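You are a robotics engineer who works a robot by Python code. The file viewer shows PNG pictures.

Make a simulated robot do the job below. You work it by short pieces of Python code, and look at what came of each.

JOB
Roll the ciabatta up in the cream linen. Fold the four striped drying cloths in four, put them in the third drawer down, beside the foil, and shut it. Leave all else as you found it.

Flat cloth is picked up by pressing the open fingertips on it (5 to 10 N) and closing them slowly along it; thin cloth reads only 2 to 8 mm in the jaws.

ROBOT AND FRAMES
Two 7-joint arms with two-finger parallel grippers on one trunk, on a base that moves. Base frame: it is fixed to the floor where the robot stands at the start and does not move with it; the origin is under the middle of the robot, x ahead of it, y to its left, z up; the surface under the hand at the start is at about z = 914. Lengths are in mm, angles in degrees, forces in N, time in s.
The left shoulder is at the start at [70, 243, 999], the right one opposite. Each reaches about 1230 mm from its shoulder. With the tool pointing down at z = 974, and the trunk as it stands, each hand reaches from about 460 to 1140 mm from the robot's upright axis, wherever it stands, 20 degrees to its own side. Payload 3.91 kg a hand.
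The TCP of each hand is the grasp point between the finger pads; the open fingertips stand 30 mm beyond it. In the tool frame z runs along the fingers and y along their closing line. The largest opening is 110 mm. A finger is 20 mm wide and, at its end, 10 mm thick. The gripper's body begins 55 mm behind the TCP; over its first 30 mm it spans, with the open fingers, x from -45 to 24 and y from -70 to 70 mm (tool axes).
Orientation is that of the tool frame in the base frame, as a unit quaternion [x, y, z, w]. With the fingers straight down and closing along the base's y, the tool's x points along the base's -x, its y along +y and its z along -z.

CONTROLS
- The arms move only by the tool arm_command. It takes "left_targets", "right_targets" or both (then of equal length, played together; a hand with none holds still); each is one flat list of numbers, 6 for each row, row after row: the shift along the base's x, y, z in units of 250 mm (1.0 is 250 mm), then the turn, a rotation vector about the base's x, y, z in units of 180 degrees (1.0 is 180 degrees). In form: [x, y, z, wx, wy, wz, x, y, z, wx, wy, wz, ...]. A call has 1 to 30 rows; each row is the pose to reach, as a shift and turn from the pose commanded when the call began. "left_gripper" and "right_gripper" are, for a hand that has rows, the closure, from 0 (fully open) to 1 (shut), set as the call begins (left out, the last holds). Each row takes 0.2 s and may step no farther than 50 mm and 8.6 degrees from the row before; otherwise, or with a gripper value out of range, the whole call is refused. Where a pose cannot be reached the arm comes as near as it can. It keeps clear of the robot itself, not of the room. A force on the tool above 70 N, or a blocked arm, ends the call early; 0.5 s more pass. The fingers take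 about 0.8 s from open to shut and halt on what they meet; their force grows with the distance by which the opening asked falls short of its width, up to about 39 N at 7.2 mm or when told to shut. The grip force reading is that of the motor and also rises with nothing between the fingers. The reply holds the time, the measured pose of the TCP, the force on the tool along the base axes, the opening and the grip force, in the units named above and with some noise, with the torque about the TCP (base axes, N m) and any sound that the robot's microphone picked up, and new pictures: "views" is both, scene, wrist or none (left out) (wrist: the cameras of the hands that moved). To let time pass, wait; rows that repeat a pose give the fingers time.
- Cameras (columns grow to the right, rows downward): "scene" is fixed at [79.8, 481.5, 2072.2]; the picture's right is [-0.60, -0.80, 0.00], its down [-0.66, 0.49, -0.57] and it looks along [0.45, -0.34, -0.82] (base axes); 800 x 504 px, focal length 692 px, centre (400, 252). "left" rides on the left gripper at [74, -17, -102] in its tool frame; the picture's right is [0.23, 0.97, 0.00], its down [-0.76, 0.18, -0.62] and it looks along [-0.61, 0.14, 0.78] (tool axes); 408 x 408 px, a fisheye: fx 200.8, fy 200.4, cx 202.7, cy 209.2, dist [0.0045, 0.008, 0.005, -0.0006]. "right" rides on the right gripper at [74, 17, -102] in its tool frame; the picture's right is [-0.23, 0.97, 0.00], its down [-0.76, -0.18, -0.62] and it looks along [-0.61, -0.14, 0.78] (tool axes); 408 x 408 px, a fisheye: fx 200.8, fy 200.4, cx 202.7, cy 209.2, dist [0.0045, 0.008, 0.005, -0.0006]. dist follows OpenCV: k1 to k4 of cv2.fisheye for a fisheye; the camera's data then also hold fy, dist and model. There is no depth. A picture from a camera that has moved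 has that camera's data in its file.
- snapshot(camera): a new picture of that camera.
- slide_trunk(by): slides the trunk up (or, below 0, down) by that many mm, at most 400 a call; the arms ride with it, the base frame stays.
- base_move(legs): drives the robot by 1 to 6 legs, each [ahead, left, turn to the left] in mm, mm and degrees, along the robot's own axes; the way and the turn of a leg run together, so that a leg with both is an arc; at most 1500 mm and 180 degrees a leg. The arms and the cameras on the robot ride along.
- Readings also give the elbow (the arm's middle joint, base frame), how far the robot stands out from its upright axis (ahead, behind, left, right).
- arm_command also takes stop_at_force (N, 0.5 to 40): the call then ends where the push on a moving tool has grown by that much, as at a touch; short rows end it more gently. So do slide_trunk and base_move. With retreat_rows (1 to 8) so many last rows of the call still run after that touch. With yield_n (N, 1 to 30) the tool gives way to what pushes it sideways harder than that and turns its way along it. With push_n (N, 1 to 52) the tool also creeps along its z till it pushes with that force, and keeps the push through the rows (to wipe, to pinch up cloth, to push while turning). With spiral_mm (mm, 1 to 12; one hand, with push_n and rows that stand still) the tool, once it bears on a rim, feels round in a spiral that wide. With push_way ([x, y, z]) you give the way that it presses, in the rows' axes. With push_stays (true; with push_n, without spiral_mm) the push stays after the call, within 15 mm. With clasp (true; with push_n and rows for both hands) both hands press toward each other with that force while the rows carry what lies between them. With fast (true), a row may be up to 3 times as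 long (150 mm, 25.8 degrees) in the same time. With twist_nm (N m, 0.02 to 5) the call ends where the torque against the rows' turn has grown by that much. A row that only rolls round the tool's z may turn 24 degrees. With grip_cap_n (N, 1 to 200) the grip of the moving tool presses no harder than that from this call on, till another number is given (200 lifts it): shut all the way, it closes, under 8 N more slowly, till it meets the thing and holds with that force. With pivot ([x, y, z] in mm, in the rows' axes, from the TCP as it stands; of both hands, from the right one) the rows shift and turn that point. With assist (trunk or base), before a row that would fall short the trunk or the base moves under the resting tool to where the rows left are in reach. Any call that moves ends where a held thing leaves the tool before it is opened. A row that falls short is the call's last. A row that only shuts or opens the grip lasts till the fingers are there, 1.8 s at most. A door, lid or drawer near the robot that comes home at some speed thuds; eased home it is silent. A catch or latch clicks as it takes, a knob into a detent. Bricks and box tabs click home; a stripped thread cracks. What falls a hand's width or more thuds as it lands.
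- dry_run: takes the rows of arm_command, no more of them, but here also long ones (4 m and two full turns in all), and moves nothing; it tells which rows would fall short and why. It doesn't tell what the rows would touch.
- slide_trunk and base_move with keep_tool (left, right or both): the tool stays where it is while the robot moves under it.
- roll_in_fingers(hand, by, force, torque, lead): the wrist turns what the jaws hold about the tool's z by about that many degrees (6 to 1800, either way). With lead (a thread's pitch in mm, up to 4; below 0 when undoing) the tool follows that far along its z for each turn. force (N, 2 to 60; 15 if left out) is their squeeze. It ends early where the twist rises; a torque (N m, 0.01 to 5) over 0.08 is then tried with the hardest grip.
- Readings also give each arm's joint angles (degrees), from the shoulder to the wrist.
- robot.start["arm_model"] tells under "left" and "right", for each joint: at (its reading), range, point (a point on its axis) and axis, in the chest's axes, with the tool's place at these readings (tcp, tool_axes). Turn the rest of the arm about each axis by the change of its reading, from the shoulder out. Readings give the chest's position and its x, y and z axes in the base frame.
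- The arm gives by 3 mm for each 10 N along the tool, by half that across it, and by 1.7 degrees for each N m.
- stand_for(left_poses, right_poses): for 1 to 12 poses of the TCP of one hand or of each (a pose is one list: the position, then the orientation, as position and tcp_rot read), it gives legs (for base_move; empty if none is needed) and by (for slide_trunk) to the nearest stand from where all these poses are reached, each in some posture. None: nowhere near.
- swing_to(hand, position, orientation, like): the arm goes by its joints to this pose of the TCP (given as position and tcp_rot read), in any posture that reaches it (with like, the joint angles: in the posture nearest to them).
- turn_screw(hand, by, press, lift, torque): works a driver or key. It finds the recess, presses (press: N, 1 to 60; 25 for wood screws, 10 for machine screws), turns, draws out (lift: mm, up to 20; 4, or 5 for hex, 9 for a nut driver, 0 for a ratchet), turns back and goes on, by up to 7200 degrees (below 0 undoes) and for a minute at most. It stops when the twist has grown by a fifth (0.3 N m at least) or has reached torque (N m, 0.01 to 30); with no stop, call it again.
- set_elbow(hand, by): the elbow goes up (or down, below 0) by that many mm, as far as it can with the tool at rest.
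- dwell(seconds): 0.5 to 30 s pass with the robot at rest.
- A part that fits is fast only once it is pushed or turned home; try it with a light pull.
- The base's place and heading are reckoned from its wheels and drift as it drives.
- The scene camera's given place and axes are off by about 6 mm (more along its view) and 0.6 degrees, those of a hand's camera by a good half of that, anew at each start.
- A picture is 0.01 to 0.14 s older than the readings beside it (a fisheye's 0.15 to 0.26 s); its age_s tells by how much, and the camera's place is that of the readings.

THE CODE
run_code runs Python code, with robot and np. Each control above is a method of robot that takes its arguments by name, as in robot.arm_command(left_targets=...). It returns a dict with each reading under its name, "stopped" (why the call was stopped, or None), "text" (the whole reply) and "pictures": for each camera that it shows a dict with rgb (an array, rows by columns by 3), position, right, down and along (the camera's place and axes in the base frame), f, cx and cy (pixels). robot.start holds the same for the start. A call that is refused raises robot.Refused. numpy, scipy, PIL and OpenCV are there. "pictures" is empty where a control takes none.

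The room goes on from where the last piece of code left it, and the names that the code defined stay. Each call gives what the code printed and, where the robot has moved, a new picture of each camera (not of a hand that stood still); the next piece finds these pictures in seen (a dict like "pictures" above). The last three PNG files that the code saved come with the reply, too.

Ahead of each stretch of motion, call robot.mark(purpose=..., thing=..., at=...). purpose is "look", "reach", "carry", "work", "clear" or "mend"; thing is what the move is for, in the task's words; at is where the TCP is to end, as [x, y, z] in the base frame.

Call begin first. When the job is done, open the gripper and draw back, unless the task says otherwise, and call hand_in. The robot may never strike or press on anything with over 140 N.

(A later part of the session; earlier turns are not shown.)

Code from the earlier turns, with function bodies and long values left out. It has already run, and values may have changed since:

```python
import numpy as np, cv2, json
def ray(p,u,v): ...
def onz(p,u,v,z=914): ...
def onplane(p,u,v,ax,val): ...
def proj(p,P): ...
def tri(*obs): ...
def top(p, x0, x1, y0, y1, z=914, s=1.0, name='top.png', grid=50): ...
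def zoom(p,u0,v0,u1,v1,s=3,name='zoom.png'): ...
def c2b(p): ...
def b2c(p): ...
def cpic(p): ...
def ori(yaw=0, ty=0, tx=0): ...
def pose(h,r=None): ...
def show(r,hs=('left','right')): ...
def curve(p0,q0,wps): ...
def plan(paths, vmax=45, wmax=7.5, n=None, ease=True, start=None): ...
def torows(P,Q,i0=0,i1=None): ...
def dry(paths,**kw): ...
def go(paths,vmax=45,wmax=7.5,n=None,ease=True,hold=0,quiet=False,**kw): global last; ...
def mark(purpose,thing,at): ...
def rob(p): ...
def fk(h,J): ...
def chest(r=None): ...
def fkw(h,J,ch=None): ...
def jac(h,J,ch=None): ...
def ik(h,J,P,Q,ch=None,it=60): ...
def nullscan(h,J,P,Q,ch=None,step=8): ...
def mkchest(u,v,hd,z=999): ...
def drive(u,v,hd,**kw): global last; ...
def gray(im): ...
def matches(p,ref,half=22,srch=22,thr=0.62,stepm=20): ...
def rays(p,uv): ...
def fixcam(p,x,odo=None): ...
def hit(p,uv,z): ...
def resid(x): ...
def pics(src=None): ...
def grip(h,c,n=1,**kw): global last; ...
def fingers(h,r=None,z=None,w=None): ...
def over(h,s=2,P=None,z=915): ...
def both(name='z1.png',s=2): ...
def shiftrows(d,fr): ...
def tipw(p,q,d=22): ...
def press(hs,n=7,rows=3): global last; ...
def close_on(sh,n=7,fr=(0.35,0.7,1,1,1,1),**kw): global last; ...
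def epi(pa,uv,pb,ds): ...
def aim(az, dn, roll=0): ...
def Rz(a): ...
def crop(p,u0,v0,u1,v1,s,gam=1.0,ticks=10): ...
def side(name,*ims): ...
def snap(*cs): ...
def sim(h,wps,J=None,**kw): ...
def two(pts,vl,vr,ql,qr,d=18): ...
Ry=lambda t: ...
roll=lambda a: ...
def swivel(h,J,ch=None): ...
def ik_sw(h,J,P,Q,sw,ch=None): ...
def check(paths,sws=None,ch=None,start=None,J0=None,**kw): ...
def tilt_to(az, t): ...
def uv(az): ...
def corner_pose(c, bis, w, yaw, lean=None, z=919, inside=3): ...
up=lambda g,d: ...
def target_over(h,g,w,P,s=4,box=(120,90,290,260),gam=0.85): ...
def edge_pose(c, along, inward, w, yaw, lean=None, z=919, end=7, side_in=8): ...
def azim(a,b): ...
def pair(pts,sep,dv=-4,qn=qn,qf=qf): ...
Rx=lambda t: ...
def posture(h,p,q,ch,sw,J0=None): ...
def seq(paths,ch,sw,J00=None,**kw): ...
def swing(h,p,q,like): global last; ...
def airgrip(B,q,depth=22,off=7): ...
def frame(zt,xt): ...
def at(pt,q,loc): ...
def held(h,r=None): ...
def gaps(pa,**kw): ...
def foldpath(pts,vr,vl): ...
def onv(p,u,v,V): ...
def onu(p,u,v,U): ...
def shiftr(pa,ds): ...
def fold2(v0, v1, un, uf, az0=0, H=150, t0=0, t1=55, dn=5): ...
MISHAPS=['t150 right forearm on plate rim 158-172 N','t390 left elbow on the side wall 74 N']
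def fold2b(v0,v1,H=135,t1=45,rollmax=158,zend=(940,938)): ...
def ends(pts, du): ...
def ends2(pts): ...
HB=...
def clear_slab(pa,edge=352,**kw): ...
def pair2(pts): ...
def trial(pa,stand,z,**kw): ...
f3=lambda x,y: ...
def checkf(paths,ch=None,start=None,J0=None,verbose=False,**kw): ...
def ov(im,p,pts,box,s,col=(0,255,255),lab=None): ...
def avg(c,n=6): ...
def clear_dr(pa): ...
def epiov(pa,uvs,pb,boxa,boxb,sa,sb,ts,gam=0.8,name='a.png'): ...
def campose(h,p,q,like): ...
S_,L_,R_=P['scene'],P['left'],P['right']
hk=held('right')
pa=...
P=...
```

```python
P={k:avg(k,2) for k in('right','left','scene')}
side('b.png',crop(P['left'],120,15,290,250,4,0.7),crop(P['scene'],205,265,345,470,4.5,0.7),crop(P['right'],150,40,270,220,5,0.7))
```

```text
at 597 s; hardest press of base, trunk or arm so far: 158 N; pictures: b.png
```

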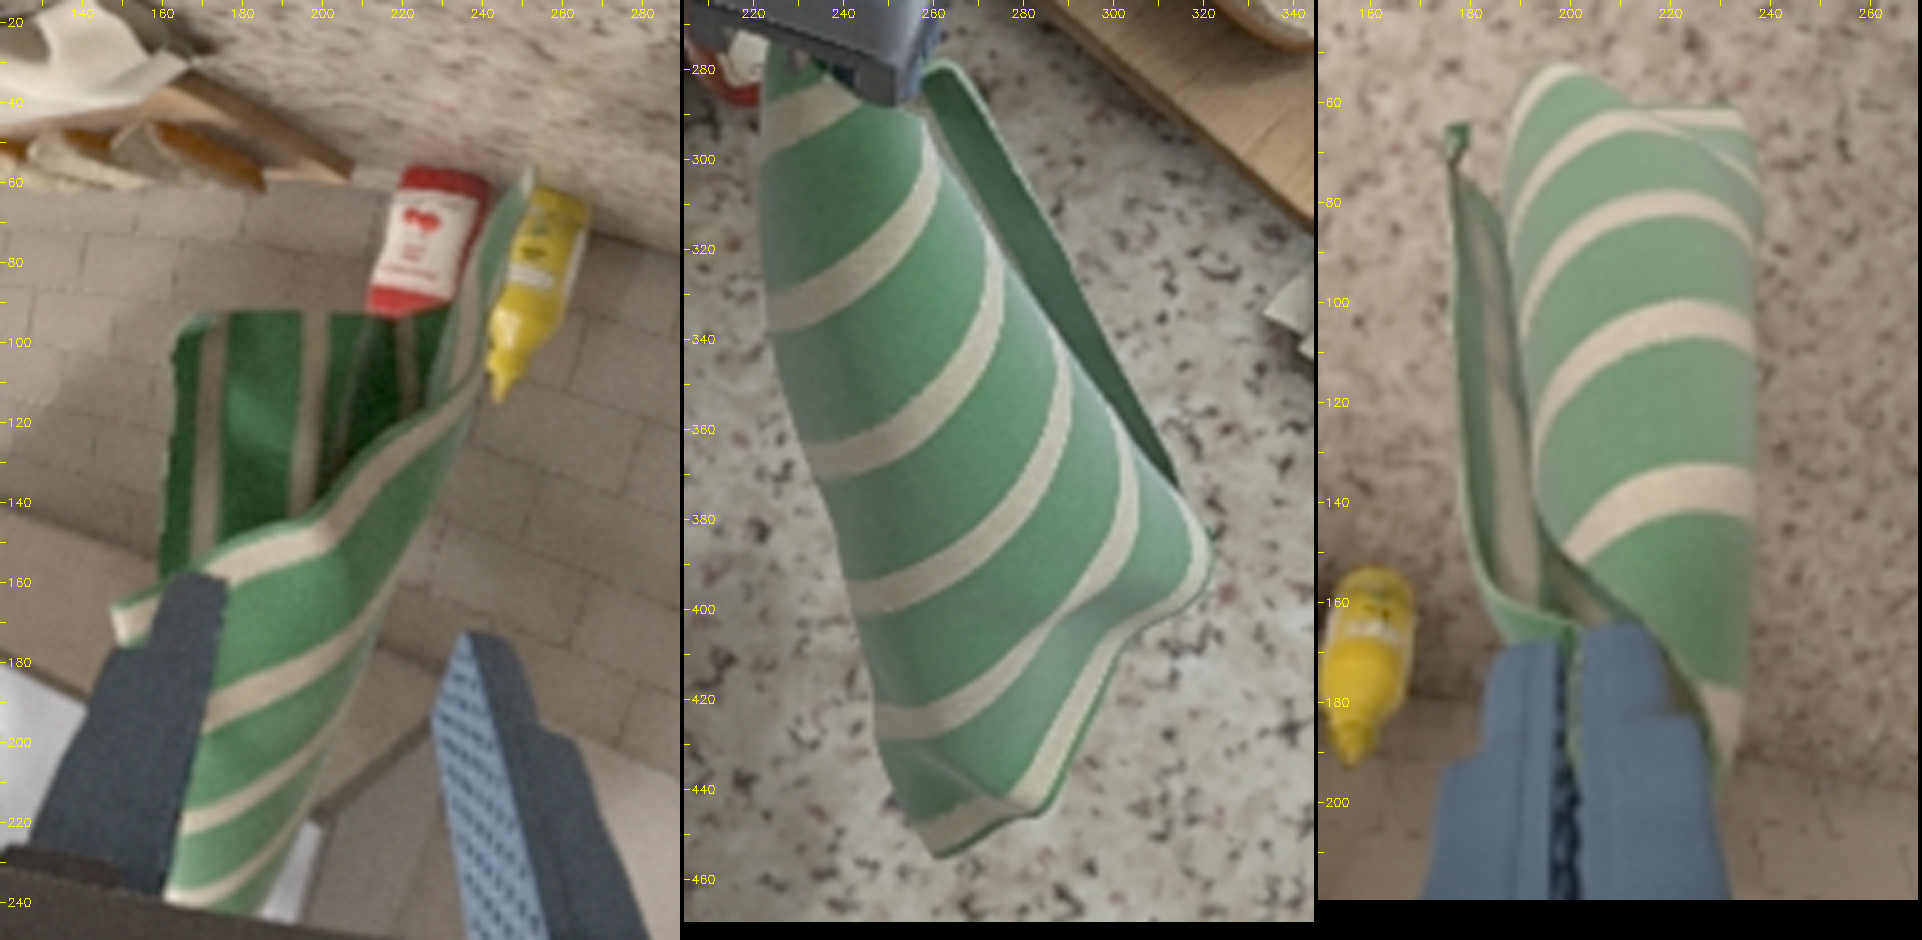

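```python
S_,L_,R_=P['scene'],P['left'],P['right']; hk=held('right'); print(hk.round())
for obs in [((R_,177,65),(L_,165,95)),((R_,177,73),(L_,175,92)),((R_,176,70),(L_,163,105)),((S_,321,392),(L_,147,166)),((S_,321,392),(R_,197,53))]:
    X,e=tri(*obs); print([o[1:] for o in obs],X,e,'dist',round(np.linalg.norm(X-hk)))
epiov(L_,[(165,95),(175,92),(198,92),(162,120),(160,150)],R_,(135,70,250,190),(160,45,230,130),7,10,np.arange(260,460,20),gam=0.65)
```

```text
[ 542.  319. 1466.]
[(177, 65), (165, 95)] [ 524.3  273.3 1093.8] [0.0, 0.0] dist 375
[(177, 73), (175, 92)] [ 543.8  278.3 1085.7] [0.1, 0.1] dist 382
[(176, 70), (163, 105)] [ 530.8  272.2 1111.7] [3.0, 3.0] dist 357
[(321, 392), (147, 166)] [ 481.4  291.4 1206.5] [2.3, 2.3] dist 267
[(321, 392), (197, 53)] [ 473.4  296.1 1228.5] [2.6, 2.6] dist 248
(165, 95) [(260, [454, 326, 1094]), (300, [486, 302, 1094]), (340, [518, 278, 1094]), (380, [550, 254, 1094]), (420, [582, 230, 1094])]
(175, 92) [(260, [461, 335, 1088]), (300, [494, 313, 1087]), (340, [527, 290, 1086]), (380, [560, 267, 1085]), (420, [593, 245, 1084])]
(198, 92) [(260, [475, 359, 1082]), (300, [510, 340, 1081]), (340, [545, 321, 1079]), (380, [580, 302, 1077]), (420, [616, 283, 1075])]
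(162, 120) [(260, [454, 329, 1126]), (300, [486, 305, 1131]), (340, [518, 282, 1136]), (380, [550, 258, 1140]), (420, [582, 235, 1145])]
(160, 150) [(260, [450, 337, 1163]), (300, [482, 314, 1174]), (340, [513, 292, 1185]), (380, [545, 269, 1195]), (420, [576, 247, 1206])]
at 597 s; hardest press of base, trunk or arm so far: 158 N; pictures: a.png
```

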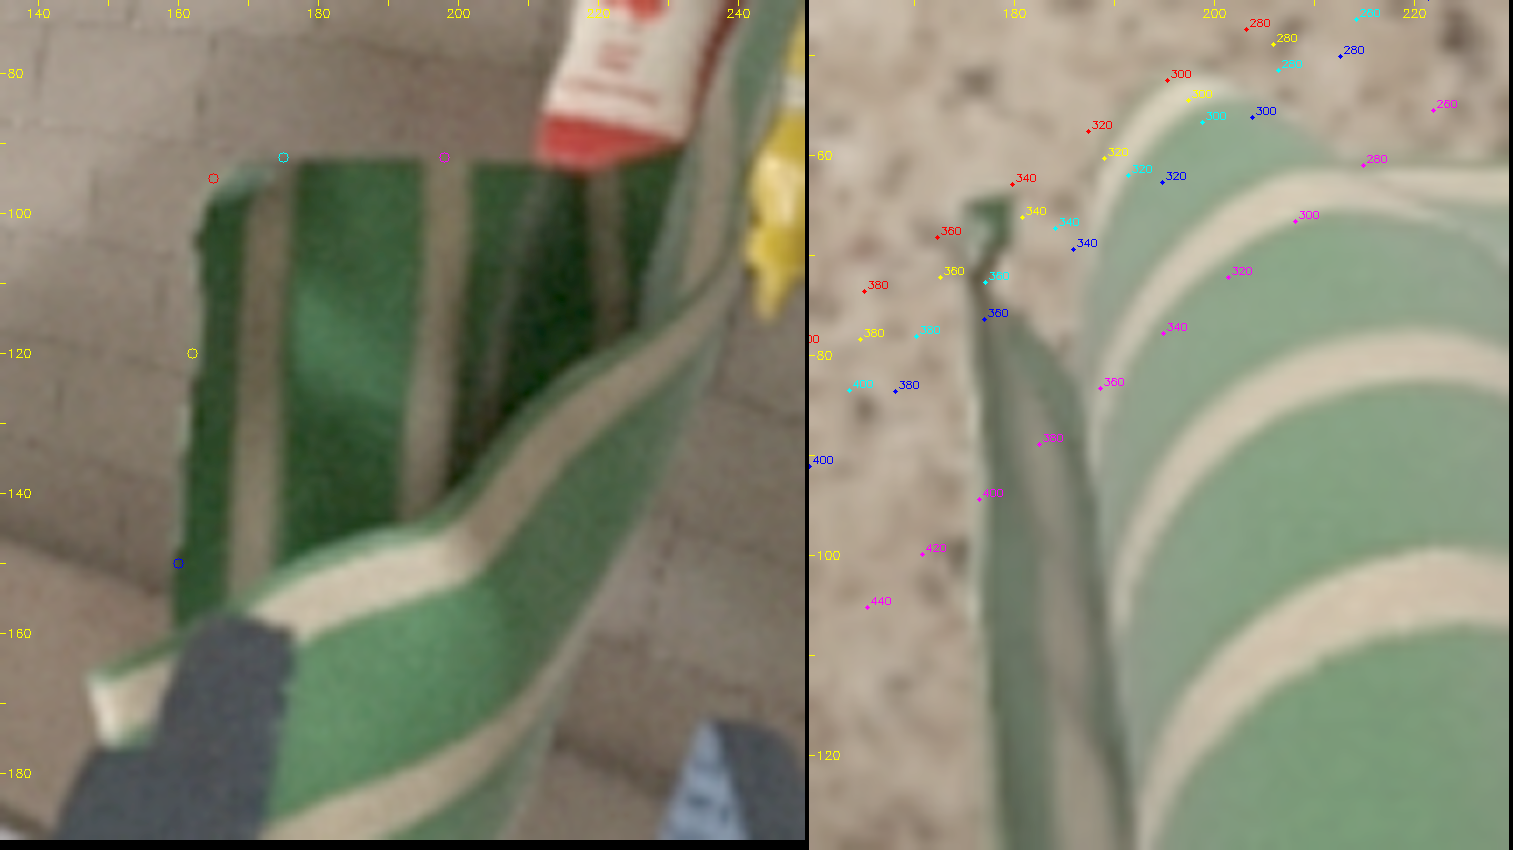

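```python
PL1=L_; PR4=R_
C=np.array([526,272,1089.]); qg=aim(27,4,180)
g=airgrip(C,qg,depth=24,off=9)
pre=(g[0]-qg.apply([0,0,66]),qg)
pa={'left':[(np.array([385,330,1120.]),aim(0,8,180)),pre]}
ok=checkf({'left':pa['left']+[g]},verbose=True); c=clear_slab(pa)
if ok and c>60:
    mark('reach','green striped drying cloth',g[0])
    r=go(pa,vmax=36,hold=2,left_gripper=1-38/110)
    P={k:avg(k,3) for k in('right','left')}
    epiov(PR4,[(177,65),(176,72),(180,75)],P['left'],(160,45,230,130),(150,100,270,250),8,6,np.arange(400,560,15),gam=0.7)
```

```text
left free end [ 18. -26. -10.  89. -51. -27.  26.] min [ 11. -27. -45.  89. -51. -41. -27.] max [ 36.  45. -10. 112.  83. -20.  26.] elb [-115.   77.  969.] ['J2']
[[  36   45  -45  106   83  -21  -27 -299  662 1106  179  533 1176]
 [  22   24  -29  112   27  -35    6 -270  496  960  182  403 1156]
 [  13   -7  -22  107  -18  -39   14 -214  216  901  231  234 1131]
 [  15  -27  -11   91  -51  -28   25 -132   65  963  334  171 1113]]
left body clearance to the slab 95
at 597 s; hardest press of base, trunk or arm so far: 158 N; pictures: none, as the robot has not moved
```

```python
pr,qr=pose('right'); D=np.array([0,160,0.])
C2=C+D; qg=aim(24,4,180); g=airgrip(C2,qg,depth=24,off=9); pre=(g[0]-qg.apply([0,0,70]),qg)
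pa={'left':[(np.array([385,410,1115.]),aim(0,6,180)),pre],'right':[(pr+0.62*D,qr),(pr+D,qr)]}
ok=checkf(pa) and checkf({'left':pa['left']+[g]})
if ok:
    mark('reach','green striped drying cloth',g[0])
    r=go(pa,vmax=22,hold=3,left_gripper=1-38/110)
    robot.dwell(seconds=1.0)
    P={k:avg(k,2) for k in('right','left')}
    side('b.png',crop(P['left'],130,90,290,250,5,0.7),crop(P['right'],130,10,250,130,6.6,0.7))
```

```text
left free end [ 17. -12.  -9.  98. -24. -32.  12.] min [ 16. -12. -45.  98. -24. -35. -27.] max [ 36.  45.  -9. 109.  83. -20.  12.] elb [-160.  197.  923.] ['sing']
right free end [ 99.   2. -76.  46.  80. -97.  36.] min [  97.    2.  -76.   46.   80. -101.   36.] max [ 99.  22. -74.  72.  82. -97.  42.] elb [ 297.   21. 1513.] []
at 597 s; hardest press of base, trunk or arm so far: 158 N; pictures: none, as the robot has not moved
```

```python
checkf({'left':pa['left']+[g]})
mark('reach','green striped drying cloth',g[0])
r=go(pa,vmax=22,hold=3,left_gripper=1-38/110)
robot.dwell(seconds=1.0)
P={k:avg(k,2) for k in('right','left')}
side('b.png',crop(P['left'],130,90,290,250,5,0.7),crop(P['right'],130,10,250,130,6.6,0.7))
```

```text
left free end [ 24. -12.  -7.  88. -24. -28.  14.] min [ 17. -12. -45.  88. -24. -36. -27.] max [ 36.  45.  -7. 109.  83. -20.  14.] elb [-107.  219.  950.] ['sing']
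left [ 456.6  401.7 1102.9] z [ 0.91  0.4  -0.07] y [-0.4   0.92 -0.  ] F [ 1.5 -1.4  0.8] w 37.4 g 0.0 elb [-177.  252.  917.] J [ 18.  -5. -15. 100. -27. -36.  23.]
right [ 535.7  473.9 1469.7] z [ 0.17  0.11 -0.98] y [-0.53  0.85  0.  ] F [ 0.3 -0.1 -0.2] w 1.9 g 39.2 elb [ 295.    8. 1517.] J [100.   3. -76.  48.  80. -98.  37.]
t 600.8 stopped None base [-352.  -30.] 24.5 chest z 1415.2
   left joints allow a turn about the tool's z of: [310.0, 0.0] | right joints allow a turn about the tool's z of: [140.0, -200.0] | hardest press of base, trunk or arm so far: 158 N | stops so far: 3
at 603 s; hardest press of base, trunk or arm so far: 158 N; pictures: scene, right, left, b.png
```

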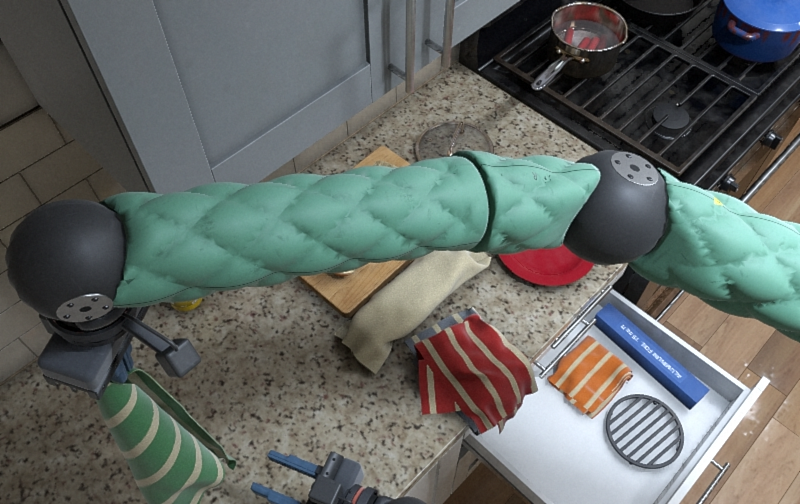

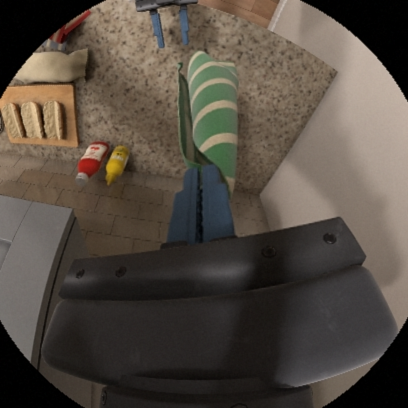

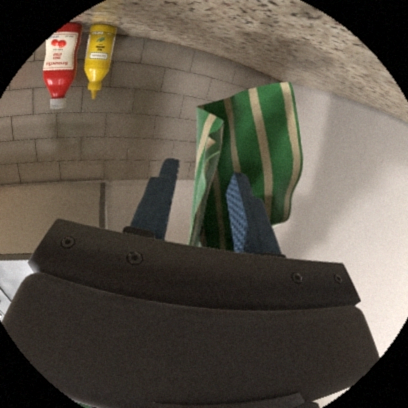

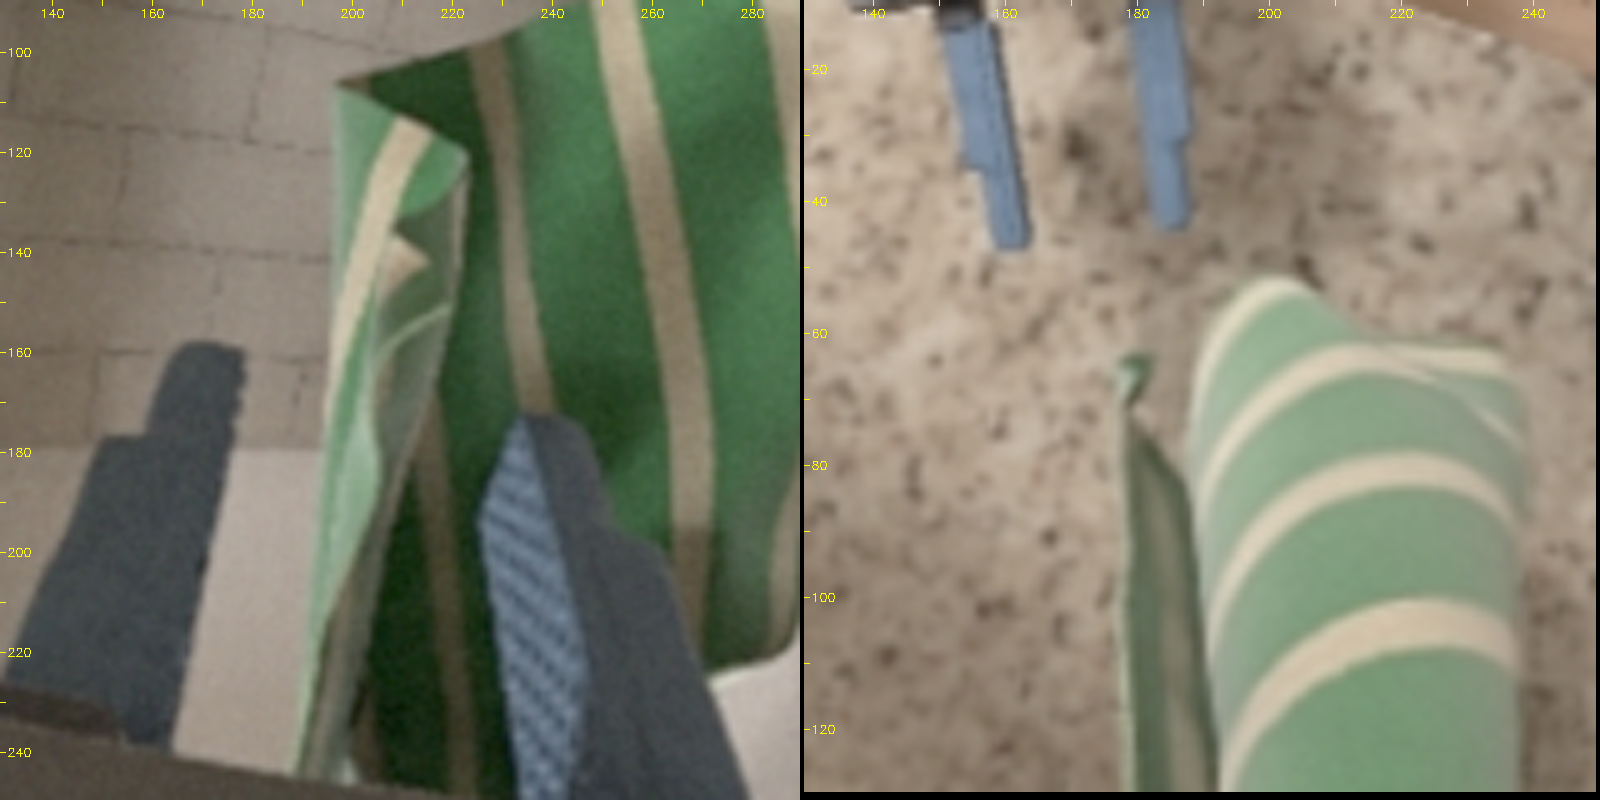

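```python
P={k:avg(k,8) for k in('right','left','scene')}
S_,L_,R_=P['scene'],P['left'],P['right']; hk=held('right')
for obs in [((R_,182,64),(L_,223,121)),((R_,177,64),(L_,208,135)),((R_,179,73),(L_,197,106)),((S_,234,467),(L_,223,121)),((S_,234,467),(R_,180,64))]:
    X,e=tri(*obs); print([o[1:] for o in obs],X,e,'dist',round(np.linalg.norm(X-hk)))
side('b.png',crop(L_,180,95,245,215,8,0.75),crop(R_,165,55,200,105,14,0.75),crop(S_,195,415,250,480,12,0.75))
```

```text
[(182, 64), (223, 121)] [ 523.8  443.3 1064.3] [0.9, 0.9] dist 403
[(177, 64), (208, 135)] [ 524.5  432.6 1079.3] [0.9, 0.9] dist 389
[(179, 73), (197, 106)] [ 551.5  436.2 1057.9] [6.5, 6.5] dist 410
[(234, 467), (223, 121)] [ 528.3  435.2 1066.5] [10.4, 10.4] dist 401
[(234, 467), (180, 64)] [ 516.5  433.4 1115.6] [4.9, 4.9] dist 353
at 603 s; hardest press of base, trunk or arm so far: 158 N; pictures: b.png
```

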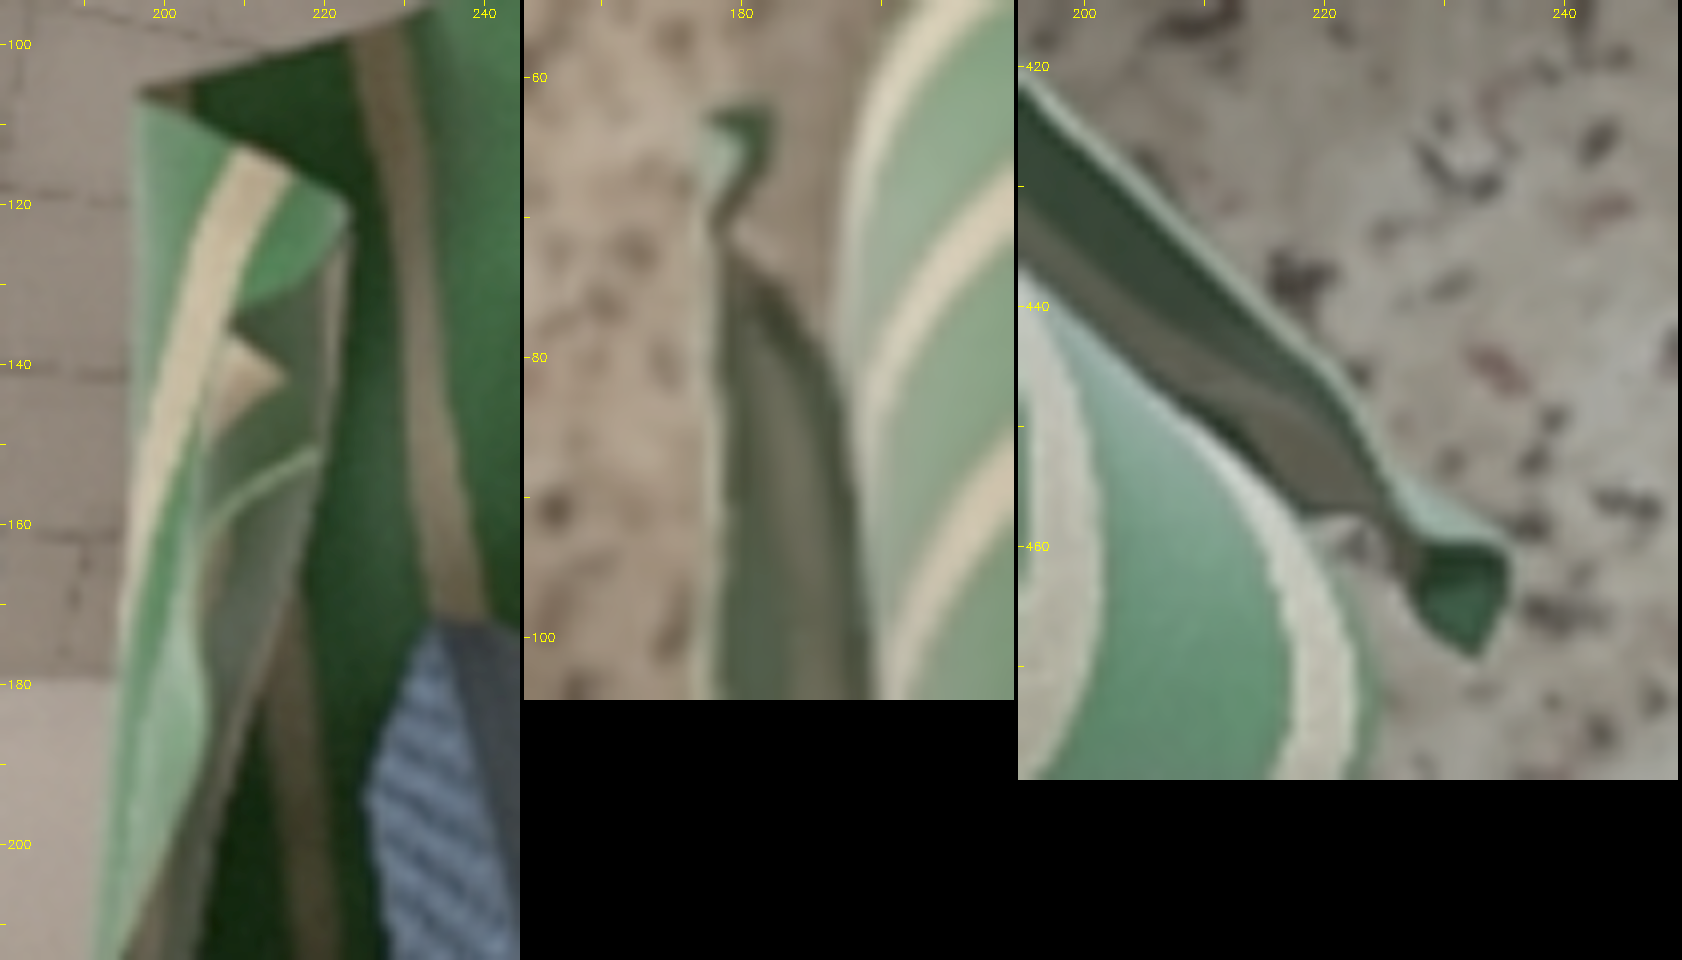

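```python
C=np.array([524,439,1064.5]); qg=aim(17,6,180); g=airgrip(C,qg,depth=24,off=9)
pa={'left':[(g[0]-qg.apply([0,0,32]),qg),g]}
checkf(pa); c=clear_slab(pa)
if c>30:
    r=go(pa,vmax=20,hold=1,quiet=True)
    P0={k:avg(k,2) for k in('left',)}
    grip('left',1,n=6,grip_cap_n=35)
    P={k:avg(k,3) for k in('right','left')}
    side('a.png',crop(P0['left'],140,110,280,250,5,0.7),crop(P['left'],140,110,280,250,5,0.7),crop(P['right'],150,20,220,110,7.7,0.7))
```

```text
left free end [ 26.   1. -18.  87. -15. -30.  22.] min [ 19.  -5. -18.  87. -27. -35.  22.] max [ 26.   1. -15.  98. -15. -30.  23.] elb [-137.  332.  945.] []
left body clearance to the slab 69
left [ 519.7  438.1 1074.6] z [ 0.95  0.29 -0.1 ] y [-0.29  0.96 -0.  ] F [ 1.9 -1.4  0.8] w 0.0 g 30.4 elb [-143.  327.  944.] J [ 26.   1. -18.  89. -15. -30.  22.]
t 607.5 stopped None base [-352.  -30.] 24.5 chest z 1415.2
   left joints allow a turn about the tool's z of: [320.0, -30.0] | hardest press of base, trunk or arm so far: 158 N | stops so far: 3
at 608 s; hardest press of base, trunk or arm so far: 158 N; pictures: scene, left, a.png
```

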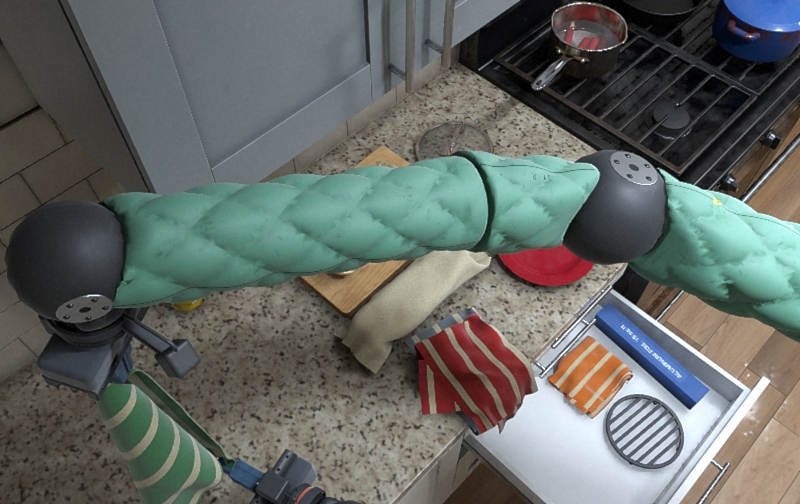

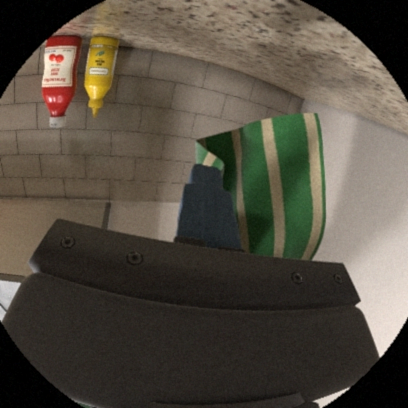

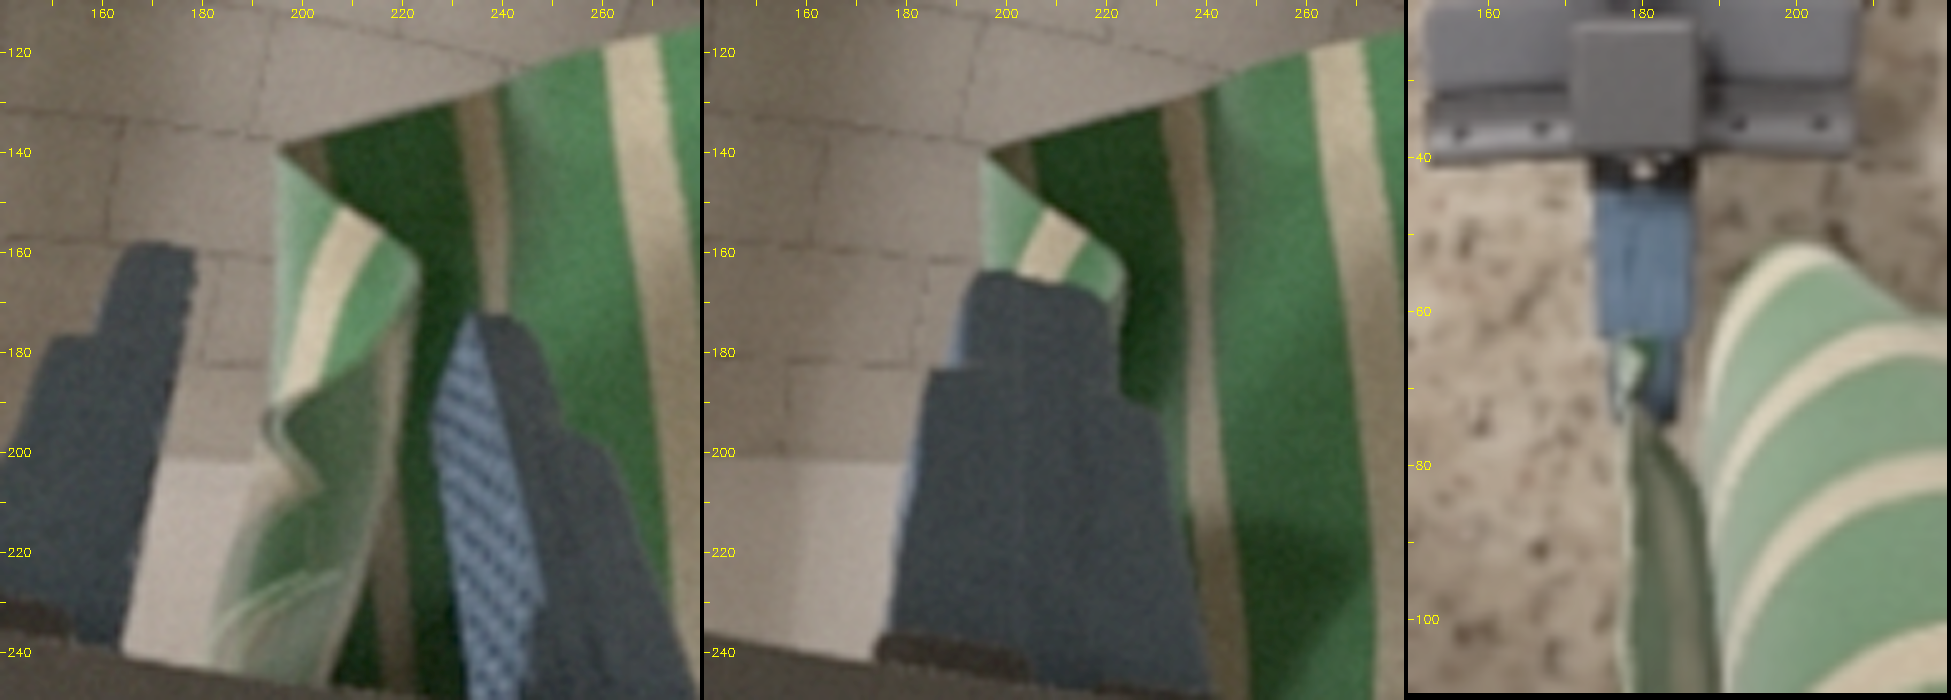

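```python
MISHAPS.append('t~607: one missed in-air grip on the green cloth')
L2=P0['left']
for a_,b_ in [((223,121),(223.5,163)),((208,135),(192,193)),((197,106),(195,139)),((215,142),(204,208)),((219,151),(207,223)),((213,115),(213,154))]:
    X,e=tri((L_,*a_),(L2,*b_)); print(a_,b_,X,e,'dist',round(np.linalg.norm(X-hk)),'right px',proj(P['right'],X).round(),'scene px',proj(S_,X).round())
pl,ql=pose('left'); print('tips',pl+ql.apply([0,0,30]),proj(P['right'],pl+ql.apply([-10,0,30])))
```

```text
(223, 121) (223.5, 163) [ 589.5  485.1 1074.3] [0.2, 0.2] dist 394 right px [191.  95.] scene px [177. 467.]
(208, 135) (192, 193) [ 543.1  442.6 1083.4] [1.3, 1.3] dist 383 right px [179.  73.] scene px [219. 467.]
(197, 106) (195, 139) [ 639.8  468.6 1066.7] [0.2, 0.2] dist 410 right px [179. 110.] scene px [168. 436.]
(215, 142) (204, 208) [ 531.7  447.4 1087.3] [0.4, 0.4] dist 379 right px [183.  69.] scene px [220. 474.]
(219, 151) (207, 223) [ 521.2  447.5 1092.5] [0.2, 0.2] dist 375 right px [184.  65.] scene px [224. 479.]
(213, 115) (213, 154) [ 606.2  479.  1071.5] [0.4, 0.4] dist 399 right px [187. 100.] scene px [174. 456.]
tips [ 548.20686908  446.8309795  1071.51437308] [180.36163021  75.65074088]
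at 608 s; hardest press of base, trunk or arm so far: 158 N; pictures: none, as the robot has not moved
```

```python
C=np.array([521.5,440,1090.]); qg=aim(15,8,180); g=airgrip(C,qg,depth=24,off=9)
mark('mend','green striped drying cloth',g[0])
grip('left',1-36/110,n=3)
r=go({'left':[g]},vmax=12,hold=1,quiet=True)
P0={k:avg(k,2) for k in('left',)}
grip('left',1,n=6,grip_cap_n=35)
P={k:avg(k,3) for k in('right','left')}
side('a.png',crop(P0['left'],140,110,280,250,5,0.7),crop(P['left'],140,110,280,250,5,0.7),crop(P['right'],150,20,220,110,7.7,0.7))
```

```text
left [ 519.2  437.6 1074.8] z [ 0.95  0.29 -0.1 ] y [-0.3   0.96 -0.  ] F [ 1.7 -1.5  0.8] w 36.0 g 0.0 elb [-143.  326.  943.] J [ 26.   1. -18.  89. -15. -30.  22.]
t 608.7 stopped None base [-352.  -30.] 24.5 chest z 1415.2
   left joints allow a turn about the tool's z of: [320.0, -30.0] | hardest press of base, trunk or arm so far: 158 N | stops so far: 3
left [ 517.1  438.9 1099.6] z [ 0.96  0.26 -0.14] y [-0.26  0.97  0.  ] F [ 1.9 -1.5  1. ] w 1.9 g 38.7 elb [-141.  360.  954.] J [ 28.   4. -20.  91.  -9. -36.  21.]
t 612.4 stopped None base [-352.  -30.] 24.5 chest z 1415.5
   left joints allow a turn about the tool's z of: [310.0, -40.0] | hardest press of base, trunk or arm so far: 158 N | stops so far: 3
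at 612 s; hardest press of base, trunk or arm so far: 158 N; pictures: scene, left, a.png
```

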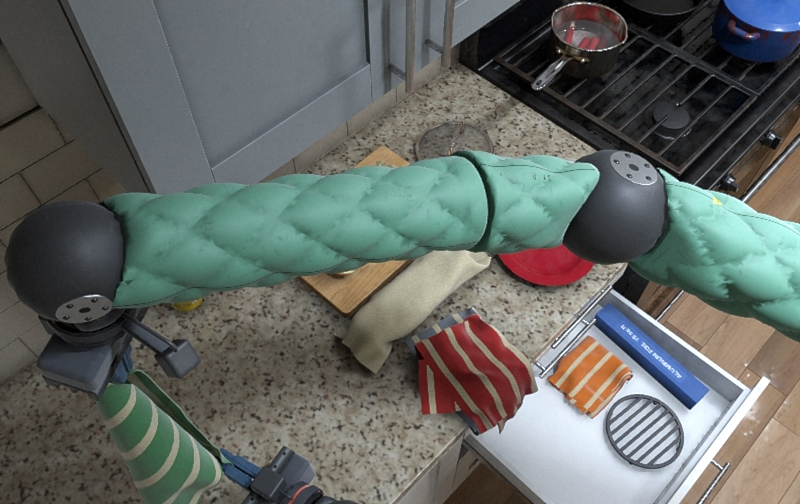

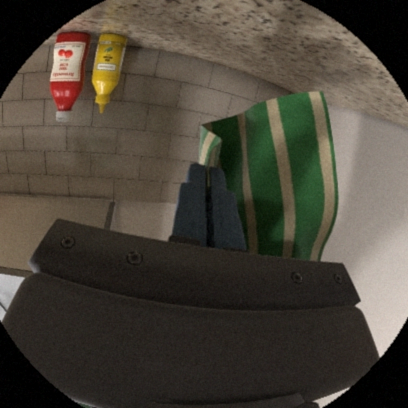

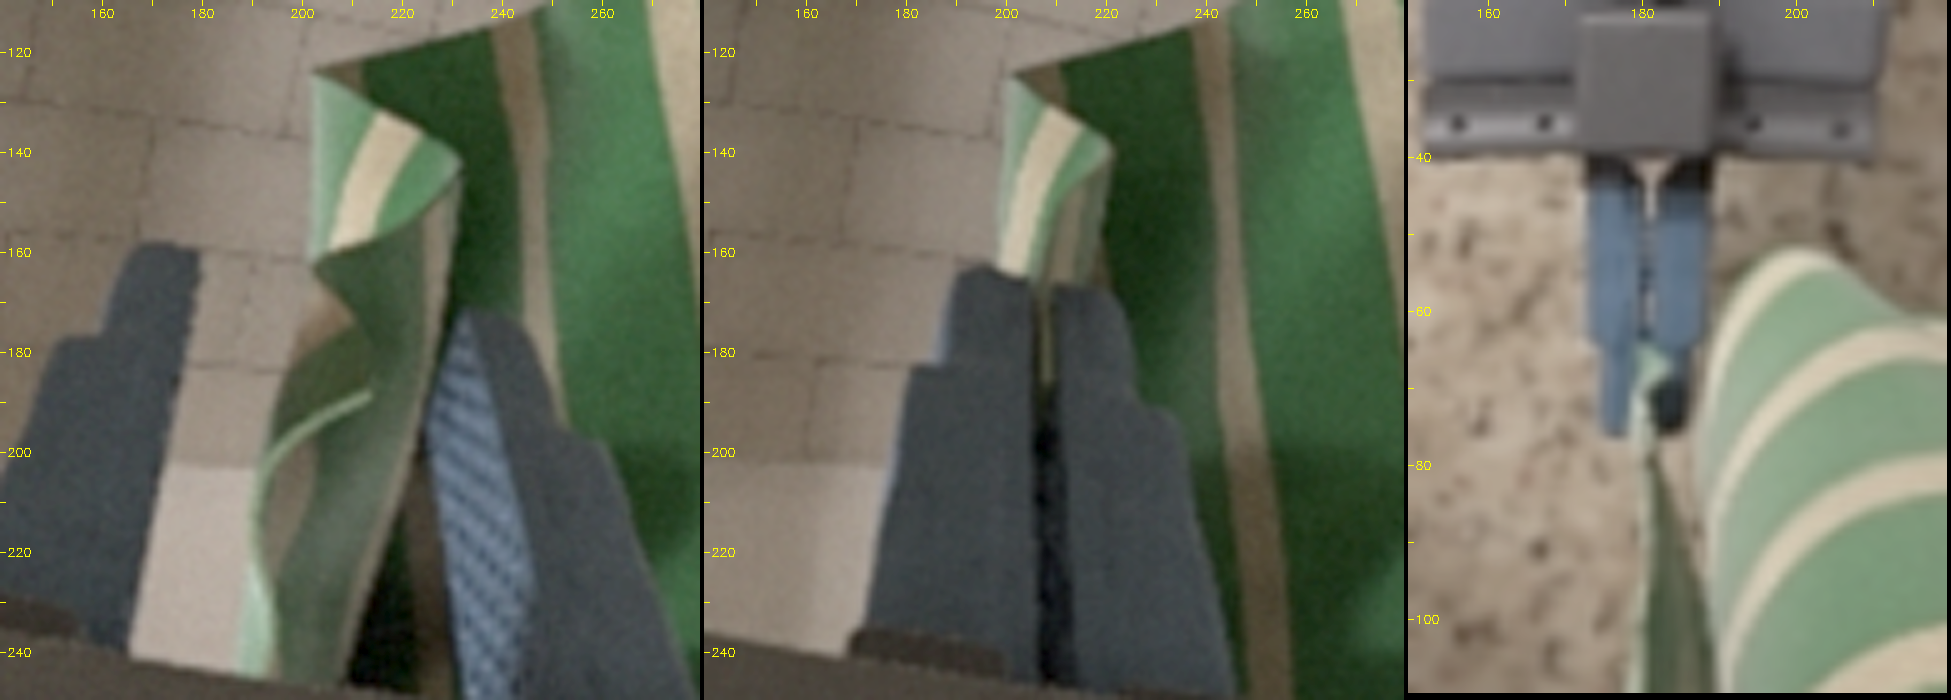

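```python
LOC={'left':[9,0,6],'right':[9,0,9]}
def qR(t,b,m):
    eL=np.array([0,1.,0]); eS=Ry(t).apply([0,0,-1.]); n=Ry(t).apply([1.,0,0])
    z0=np.cos(np.radians(b))*eL+np.sin(np.radians(b))*n
    c,s=np.cos(np.radians(m)),np.sin(np.radians(m))
    return frame(c*z0+s*eS,-(c*eS-s*z0))
def fp(pts,vr,vl):
    return {'right':[at([u,vr,z],qR(t,b,m),LOC['right']) for u,z,t,b,m in pts],'left':[at([u,vl,z],Ry(t)*ori(-90,0,-3),LOC['left']) for u,z,t,b,m in pts]}
def cat(*ps): return {h:sum([p[h] for p in ps],[]) for h in ps[0]}
def clear_obs(pa,obs,hs=None):
    out=plan(pa); res=[]
    for h,(Ps,Qs) in out.items():
        for nm,(lo,hi) in obs.items():
            m=1e9
            for p,q in zip(Ps,Qs):
                X=p+q.apply(HB); w=p-q.apply([0,0,192])
                d=np.linalg.norm(np.maximum(0,np.maximum(np.array(lo)-X,X-np.array(hi))),axis=1).min()
                dw=np.linalg.norm(np.maximum(0,np.maximum(np.array(lo)-w,w-np.array(hi))))-62
                m=min(m,d,dw)
            res.append(m); print(h,nm,round(m),end='; ')
    print(); return min(res)
OBS={'stack':((325,-85,900),(535,100,960)),'roll':((555,-205,900),(670,155,975))}
VR,VL=192,582
pl,ql=pose('left'); pr,qr=pose('right'); print(held('left').round(),held('right').round())
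spread={'right':[at([500,370,1420],qR(-70,0,0)*Ry(0) if False else Rx(-62)*qR(-72,0,0),LOC['right']),at([440,260,1370],Rx(-25)*qR(-55,5,12),LOC['right']),at([370,VR,1310],qR(-35,10,25),LOC['right'])],
        'left':[at([490,520,1100],Rx(-62)*Ry(-72)*ori(-90),LOC['left']),at([440,585,1200],Rx(-25)*Ry(-58)*ori(-90),LOC['left']),at([370,VL-6,1310],Ry(-38)*ori(-90,0,-3),LOC['left'])]}
print([np.degrees((spread[h][0][1]*pose(h)[1].inv()).magnitude()).round() for h in spread])
print(gaps(spread))
layp=[(300,1215,-28,10,25),(342,1125,-18,8,28),(420,1092,-5,5,30),(490,1052,5,5,32),(555,1005,10,5,34)]
backp=[(535,1012,2,0,34),(470,1012,-16,-10,34),(410,992,-33,-25,34),(368,962,-46,-42,32),(341,941,-52,-52,32)]
full=cat(spread,fp(layp,VR,VL),fp(backp,VR,VL))
checkf(full,verbose=True); clear_slab(full); clear_obs(full,OBS)
```

```text
[ 522.  440. 1090.] [ 530.  471. 1459.]
[np.float64(57.0), np.float64(44.0)]
[370. 369. 364. 359. 356. 353. 351. 351. 354. 356. 356. 359. 363. 366. 368. 371. 375. 381. 384.]
right free end [ 47.  44. -69. 107.  63. -57. 103.] min [ 30.   2. -76.  46.  36. -97.  36.] max [ 99.  48. -41. 132.  96. -38. 175.] elb [ 249. -404. 1143.] ['J7']
[[  99    2  -76   46   80  -97   36  298   20 1513  503  454 1656]
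 [  97    7  -72   53   82  -97   51  320  -20 1490  515  413 1647]
 [  92   14  -67   63   85  -93   72  345  -83 1450  519  351 1627]
 [  87   21  -63   75   86  -87   92  358 -152 1404  510  283 1598]
 [  78   31  -58   91   83  -73  107  356 -249 1338  476  190 1547]
 [  68   40  -53  107   73  -57  123  326 -344 1271  419  102 1477]
 [  56   46  -47  118   60  -47  146  283 -415 1216  361   39 1413]
 [  41   47  -41  128   43  -45  170  230 -443 1143  291   11 1345]
 [  31   45  -42  130   36  -43  175  179 -457 1089  240   11 1255]
 [  35   47  -48  117   56  -38  168  198 -461 1114  332   15 1191]
 [  42   45  -52   98   86  -42  151  234 -422 1132  470   19 1156]
 [  45   39  -51   83   96  -49  137  247 -374 1122  553   22 1112]
 [  42   43  -53   93   89  -45  127  234 -406 1122  490   24 1119]
 [  42   45  -56  100   80  -44  118  230 -424 1129  435   32 1121]
 [  44   45  -62  104   73  -48  109  236 -423 1137  396   50 1117]
 [  47   44  -68  106   64  -56  103  247 -408 1143  355   80 1111]]
left free end [  26.   18. -193.  -78.   42.   51.   67.] min [  26.  -14. -210.  -78.   -9.  -35.   -1.] max [142.  46. -21. 106.  50.  90.  78.] elb [-285.  465.  940.] ['J3', 'J4', 'sing', 'far']
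[[  28    4  -21   90   -9  -35   21 -134  364  954  335  390 1127]
 [  31   14  -28   89    4  -29   15 -155  457  982  324  437 1123]
 [  40   28  -43   88   21  -19    8 -178  575 1056  312  499 1125]
 [  56   40  -69   86   38   -5    2 -181  672 1185  304  561 1135]
 [  78   46  -96   87   42   -2    0 -173  717 1327  294  602 1190]
 [ 103   44 -125   91   44   -1   -1 -165  717 1488  279  623 1276]
 [ 130   29 -158   96   50    5    5 -129  613 1698  265  604 1389]
 [ 142   10 -178  101   48   15   14  -95  457 1813  243  578 1464]
 [ 137    8 -181  104   46   16   14  -55  461 1778  215  583 1375]
 [ 122   -8 -192   87   44   33   30   76  362 1672  329  583 1301]
 [ 104  -14 -205   55   34   60   52  140  335 1511  491  583 1254]
 [  78   -4 -210    1   30   85   69  102  425 1275  571  583 1203]
 [  58    8 -206  -45   32   88   77  -29  492 1103  453  583 1205]
 [  46   14 -202  -64   34   79   78 -125  501 1027  345  583 1179]
 [  36   17 -197  -73   37   66   74 -205  489  977  263  583 1129]
 [  27   18 -194  -78   41   53   69 -275  468  944  196  583 1070]]
right body clearance to the slab 37
left body clearance to the slab 59
right stack 0; right roll 14; left stack 265; left roll 241;
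at 612 s; hardest press of base, trunk or arm so far: 158 N; pictures: none, as the robot has not moved
```

```python
VR,VL=200,590
spread={'right':[at([500,370,1425],Rx(-62)*qR(-68,5,0),LOC['right']),at([440,265,1375],Rx(-25)*qR(-55,20,12),LOC['right']),at([370,VR,1310],qR(-38,32,25),LOC['right'])],
        'left':[at([495,500,1110],aim(6,30,205),LOC['left']),at([440,575,1205],aim(2,46,245),LOC['left']),at([370,VL-6,1310],Ry(-36)*ori(-90,0,-3),LOC['left'])]}
print(gaps(spread))
layp=[(300,1215,-30,35,25),(342,1125,-20,32,28),(420,1092,-5,25,30),(490,1055,5,18,33),(555,1012,10,12,36)]
backp=[(535,1016,2,2,38),(470,1016,-16,-18,40),(410,995,-33,-38,40),(368,964,-46,-54,38),(341,941,-52,-62,36)]
full=cat(spread,fp(layp,VR,VL),fp(backp,VR,VL))
checkf(full,verbose=True); clear_slab(full); clear_obs(full,OBS)
for p,q in fp(backp,VR,VL)['right']:
    X=p+q.apply(HB); i=np.argmin(X[:,2]); print(p.round(),q.as_matrix()[:,2].round(2),'lowest',X[i].round())
```

```text
[370. 369. 365. 361. 356. 352. 347. 344. 342. 341. 340. 339. 341. 344. 348. 352. 355. 358. 364. 371. 379. 384.]
right free end [ 44.  39. -63. 106.  58. -72.  98.] min [ 14.   2. -76.  46.   1. -97.  36.] max [ 99.  41. -30. 134.  85. -43. 187.] elb [ 242. -368. 1111.] ['J7']
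[[  99    2  -76   46   80  -97   36  298   20 1513  503  454 1656]
 [  97    7  -72   53   82  -96   51  321  -23 1489  515  410 1648]
 [  92   14  -67   64   85  -92   72  345  -86 1449  518  348 1629]
 [  87   21  -63   75   85  -85   93  358 -152 1404  508  283 1602]
 [  79   30  -58   89   81  -72  108  357 -234 1345  477  204 1556]
 [  69   38  -54  104   69  -55  124  334 -318 1277  425  128 1487]
 [  56   41  -47  115   47  -43  146  292 -371 1199  366   77 1411]
 [  40   38  -36  125   26  -46  169  228 -379 1099  301   44 1356]
 [  25   29  -30  131    8  -52  182  136 -347  995  224   45 1293]
 [  14   27  -31  132    3  -51  186   52 -360  948  181   48 1206]
 [  20   33  -32  121   25  -50  186  107 -389  990  280   43 1175]
 [  33   37  -37  102   61  -50  171  189 -386 1057  435   37 1162]
 [  39   34  -40   85   81  -56  147  223 -347 1078  540   37 1128]
 [  39   36  -42   90   81  -58  131  223 -362 1085  512   43 1139]
 [  40   38  -46   96   78  -61  118  225 -377 1095  471   55 1150]
 [  41   40  -52  100   71  -64  108  231 -383 1104  426   76 1150]
 [  44   39  -59  104   62  -69  101  239 -376 1112  375  105 1138]]
left free end [ 38.  47. -55.  94.  44. -34. -71.] min [  28.    2.  -68.   13.   -9.  -96. -105.] max [ 76.  52. -21. 106.  69. -34.  21.] elb [-304.  674. 1122.] ['far']
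[[  28    4  -21   90   -9  -35   21 -134  364  954  335  390 1127]
 [  31   10  -26   90    0  -40   16 -137  422  975  334  411 1144]
 [  36   17  -31   91   10  -46    8 -139  488 1009  332  440 1172]
 [  40   22  -36   91   21  -52   -1 -140  540 1047  331  469 1203]
 [  46   28  -41   91   32  -56  -14 -144  593 1097  327  505 1240]
 [  53   34  -46   92   44  -61  -32 -153  642 1156  317  545 1296]
 [  59   39  -49   93   52  -68  -48 -161  674 1207  304  565 1358]
 [  64   42  -50   96   61  -75  -62 -172  697 1254  279  578 1436]
 [  65   47  -50  101   68  -80  -71 -207  718 1273  239  587 1460]
 [  58   50  -54  103   67  -79  -71 -249  720 1240  220  591 1356]
 [  63   39  -60   85   68  -87  -76 -148  677 1229  340  591 1298]
 [  70   21  -66   53   68  -96  -87   -4  579 1256  497  591 1255]
 [  76    2  -68   13   67  -88 -105  105  433 1300  571  591 1209]
 [  67   22  -65   54   66  -83  -88  -18  580 1229  483  591 1211]
 [  60   33  -62   73   63  -72  -81 -110  639 1195  389  591 1199]
 [  53   40  -60   85   57  -58  -77 -192  667 1166  303  591 1159]
 [  44   45  -57   92   49  -42  -73 -267  675 1137  225  591 1099]]
right body clearance to the slab 55
left body clearance to the slab 62
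right stack 9; right roll 23; left stack 265; left roll 241; 
[ 535.  187. 1014.] [ 0.01  0.79 -0.62] lowest [ 602.  114. 1011.]
[ 474.  188. 1016.] [-0.05  0.73 -0.68] lowest [ 431.   99. 1005.]
[417. 190. 998.] [-0.05  0.6  -0.8 ] lowest [407.  91. 993.]
[376. 193. 970.] [ 0.    0.46 -0.89] lowest [389.  94. 981.]
[349. 194. 949.] [ 0.02  0.38 -0.92] lowest [371.  99. 969.]
at 612 s; hardest press of base, trunk or arm so far: 158 N; pictures: none, as the robot has not moved
```

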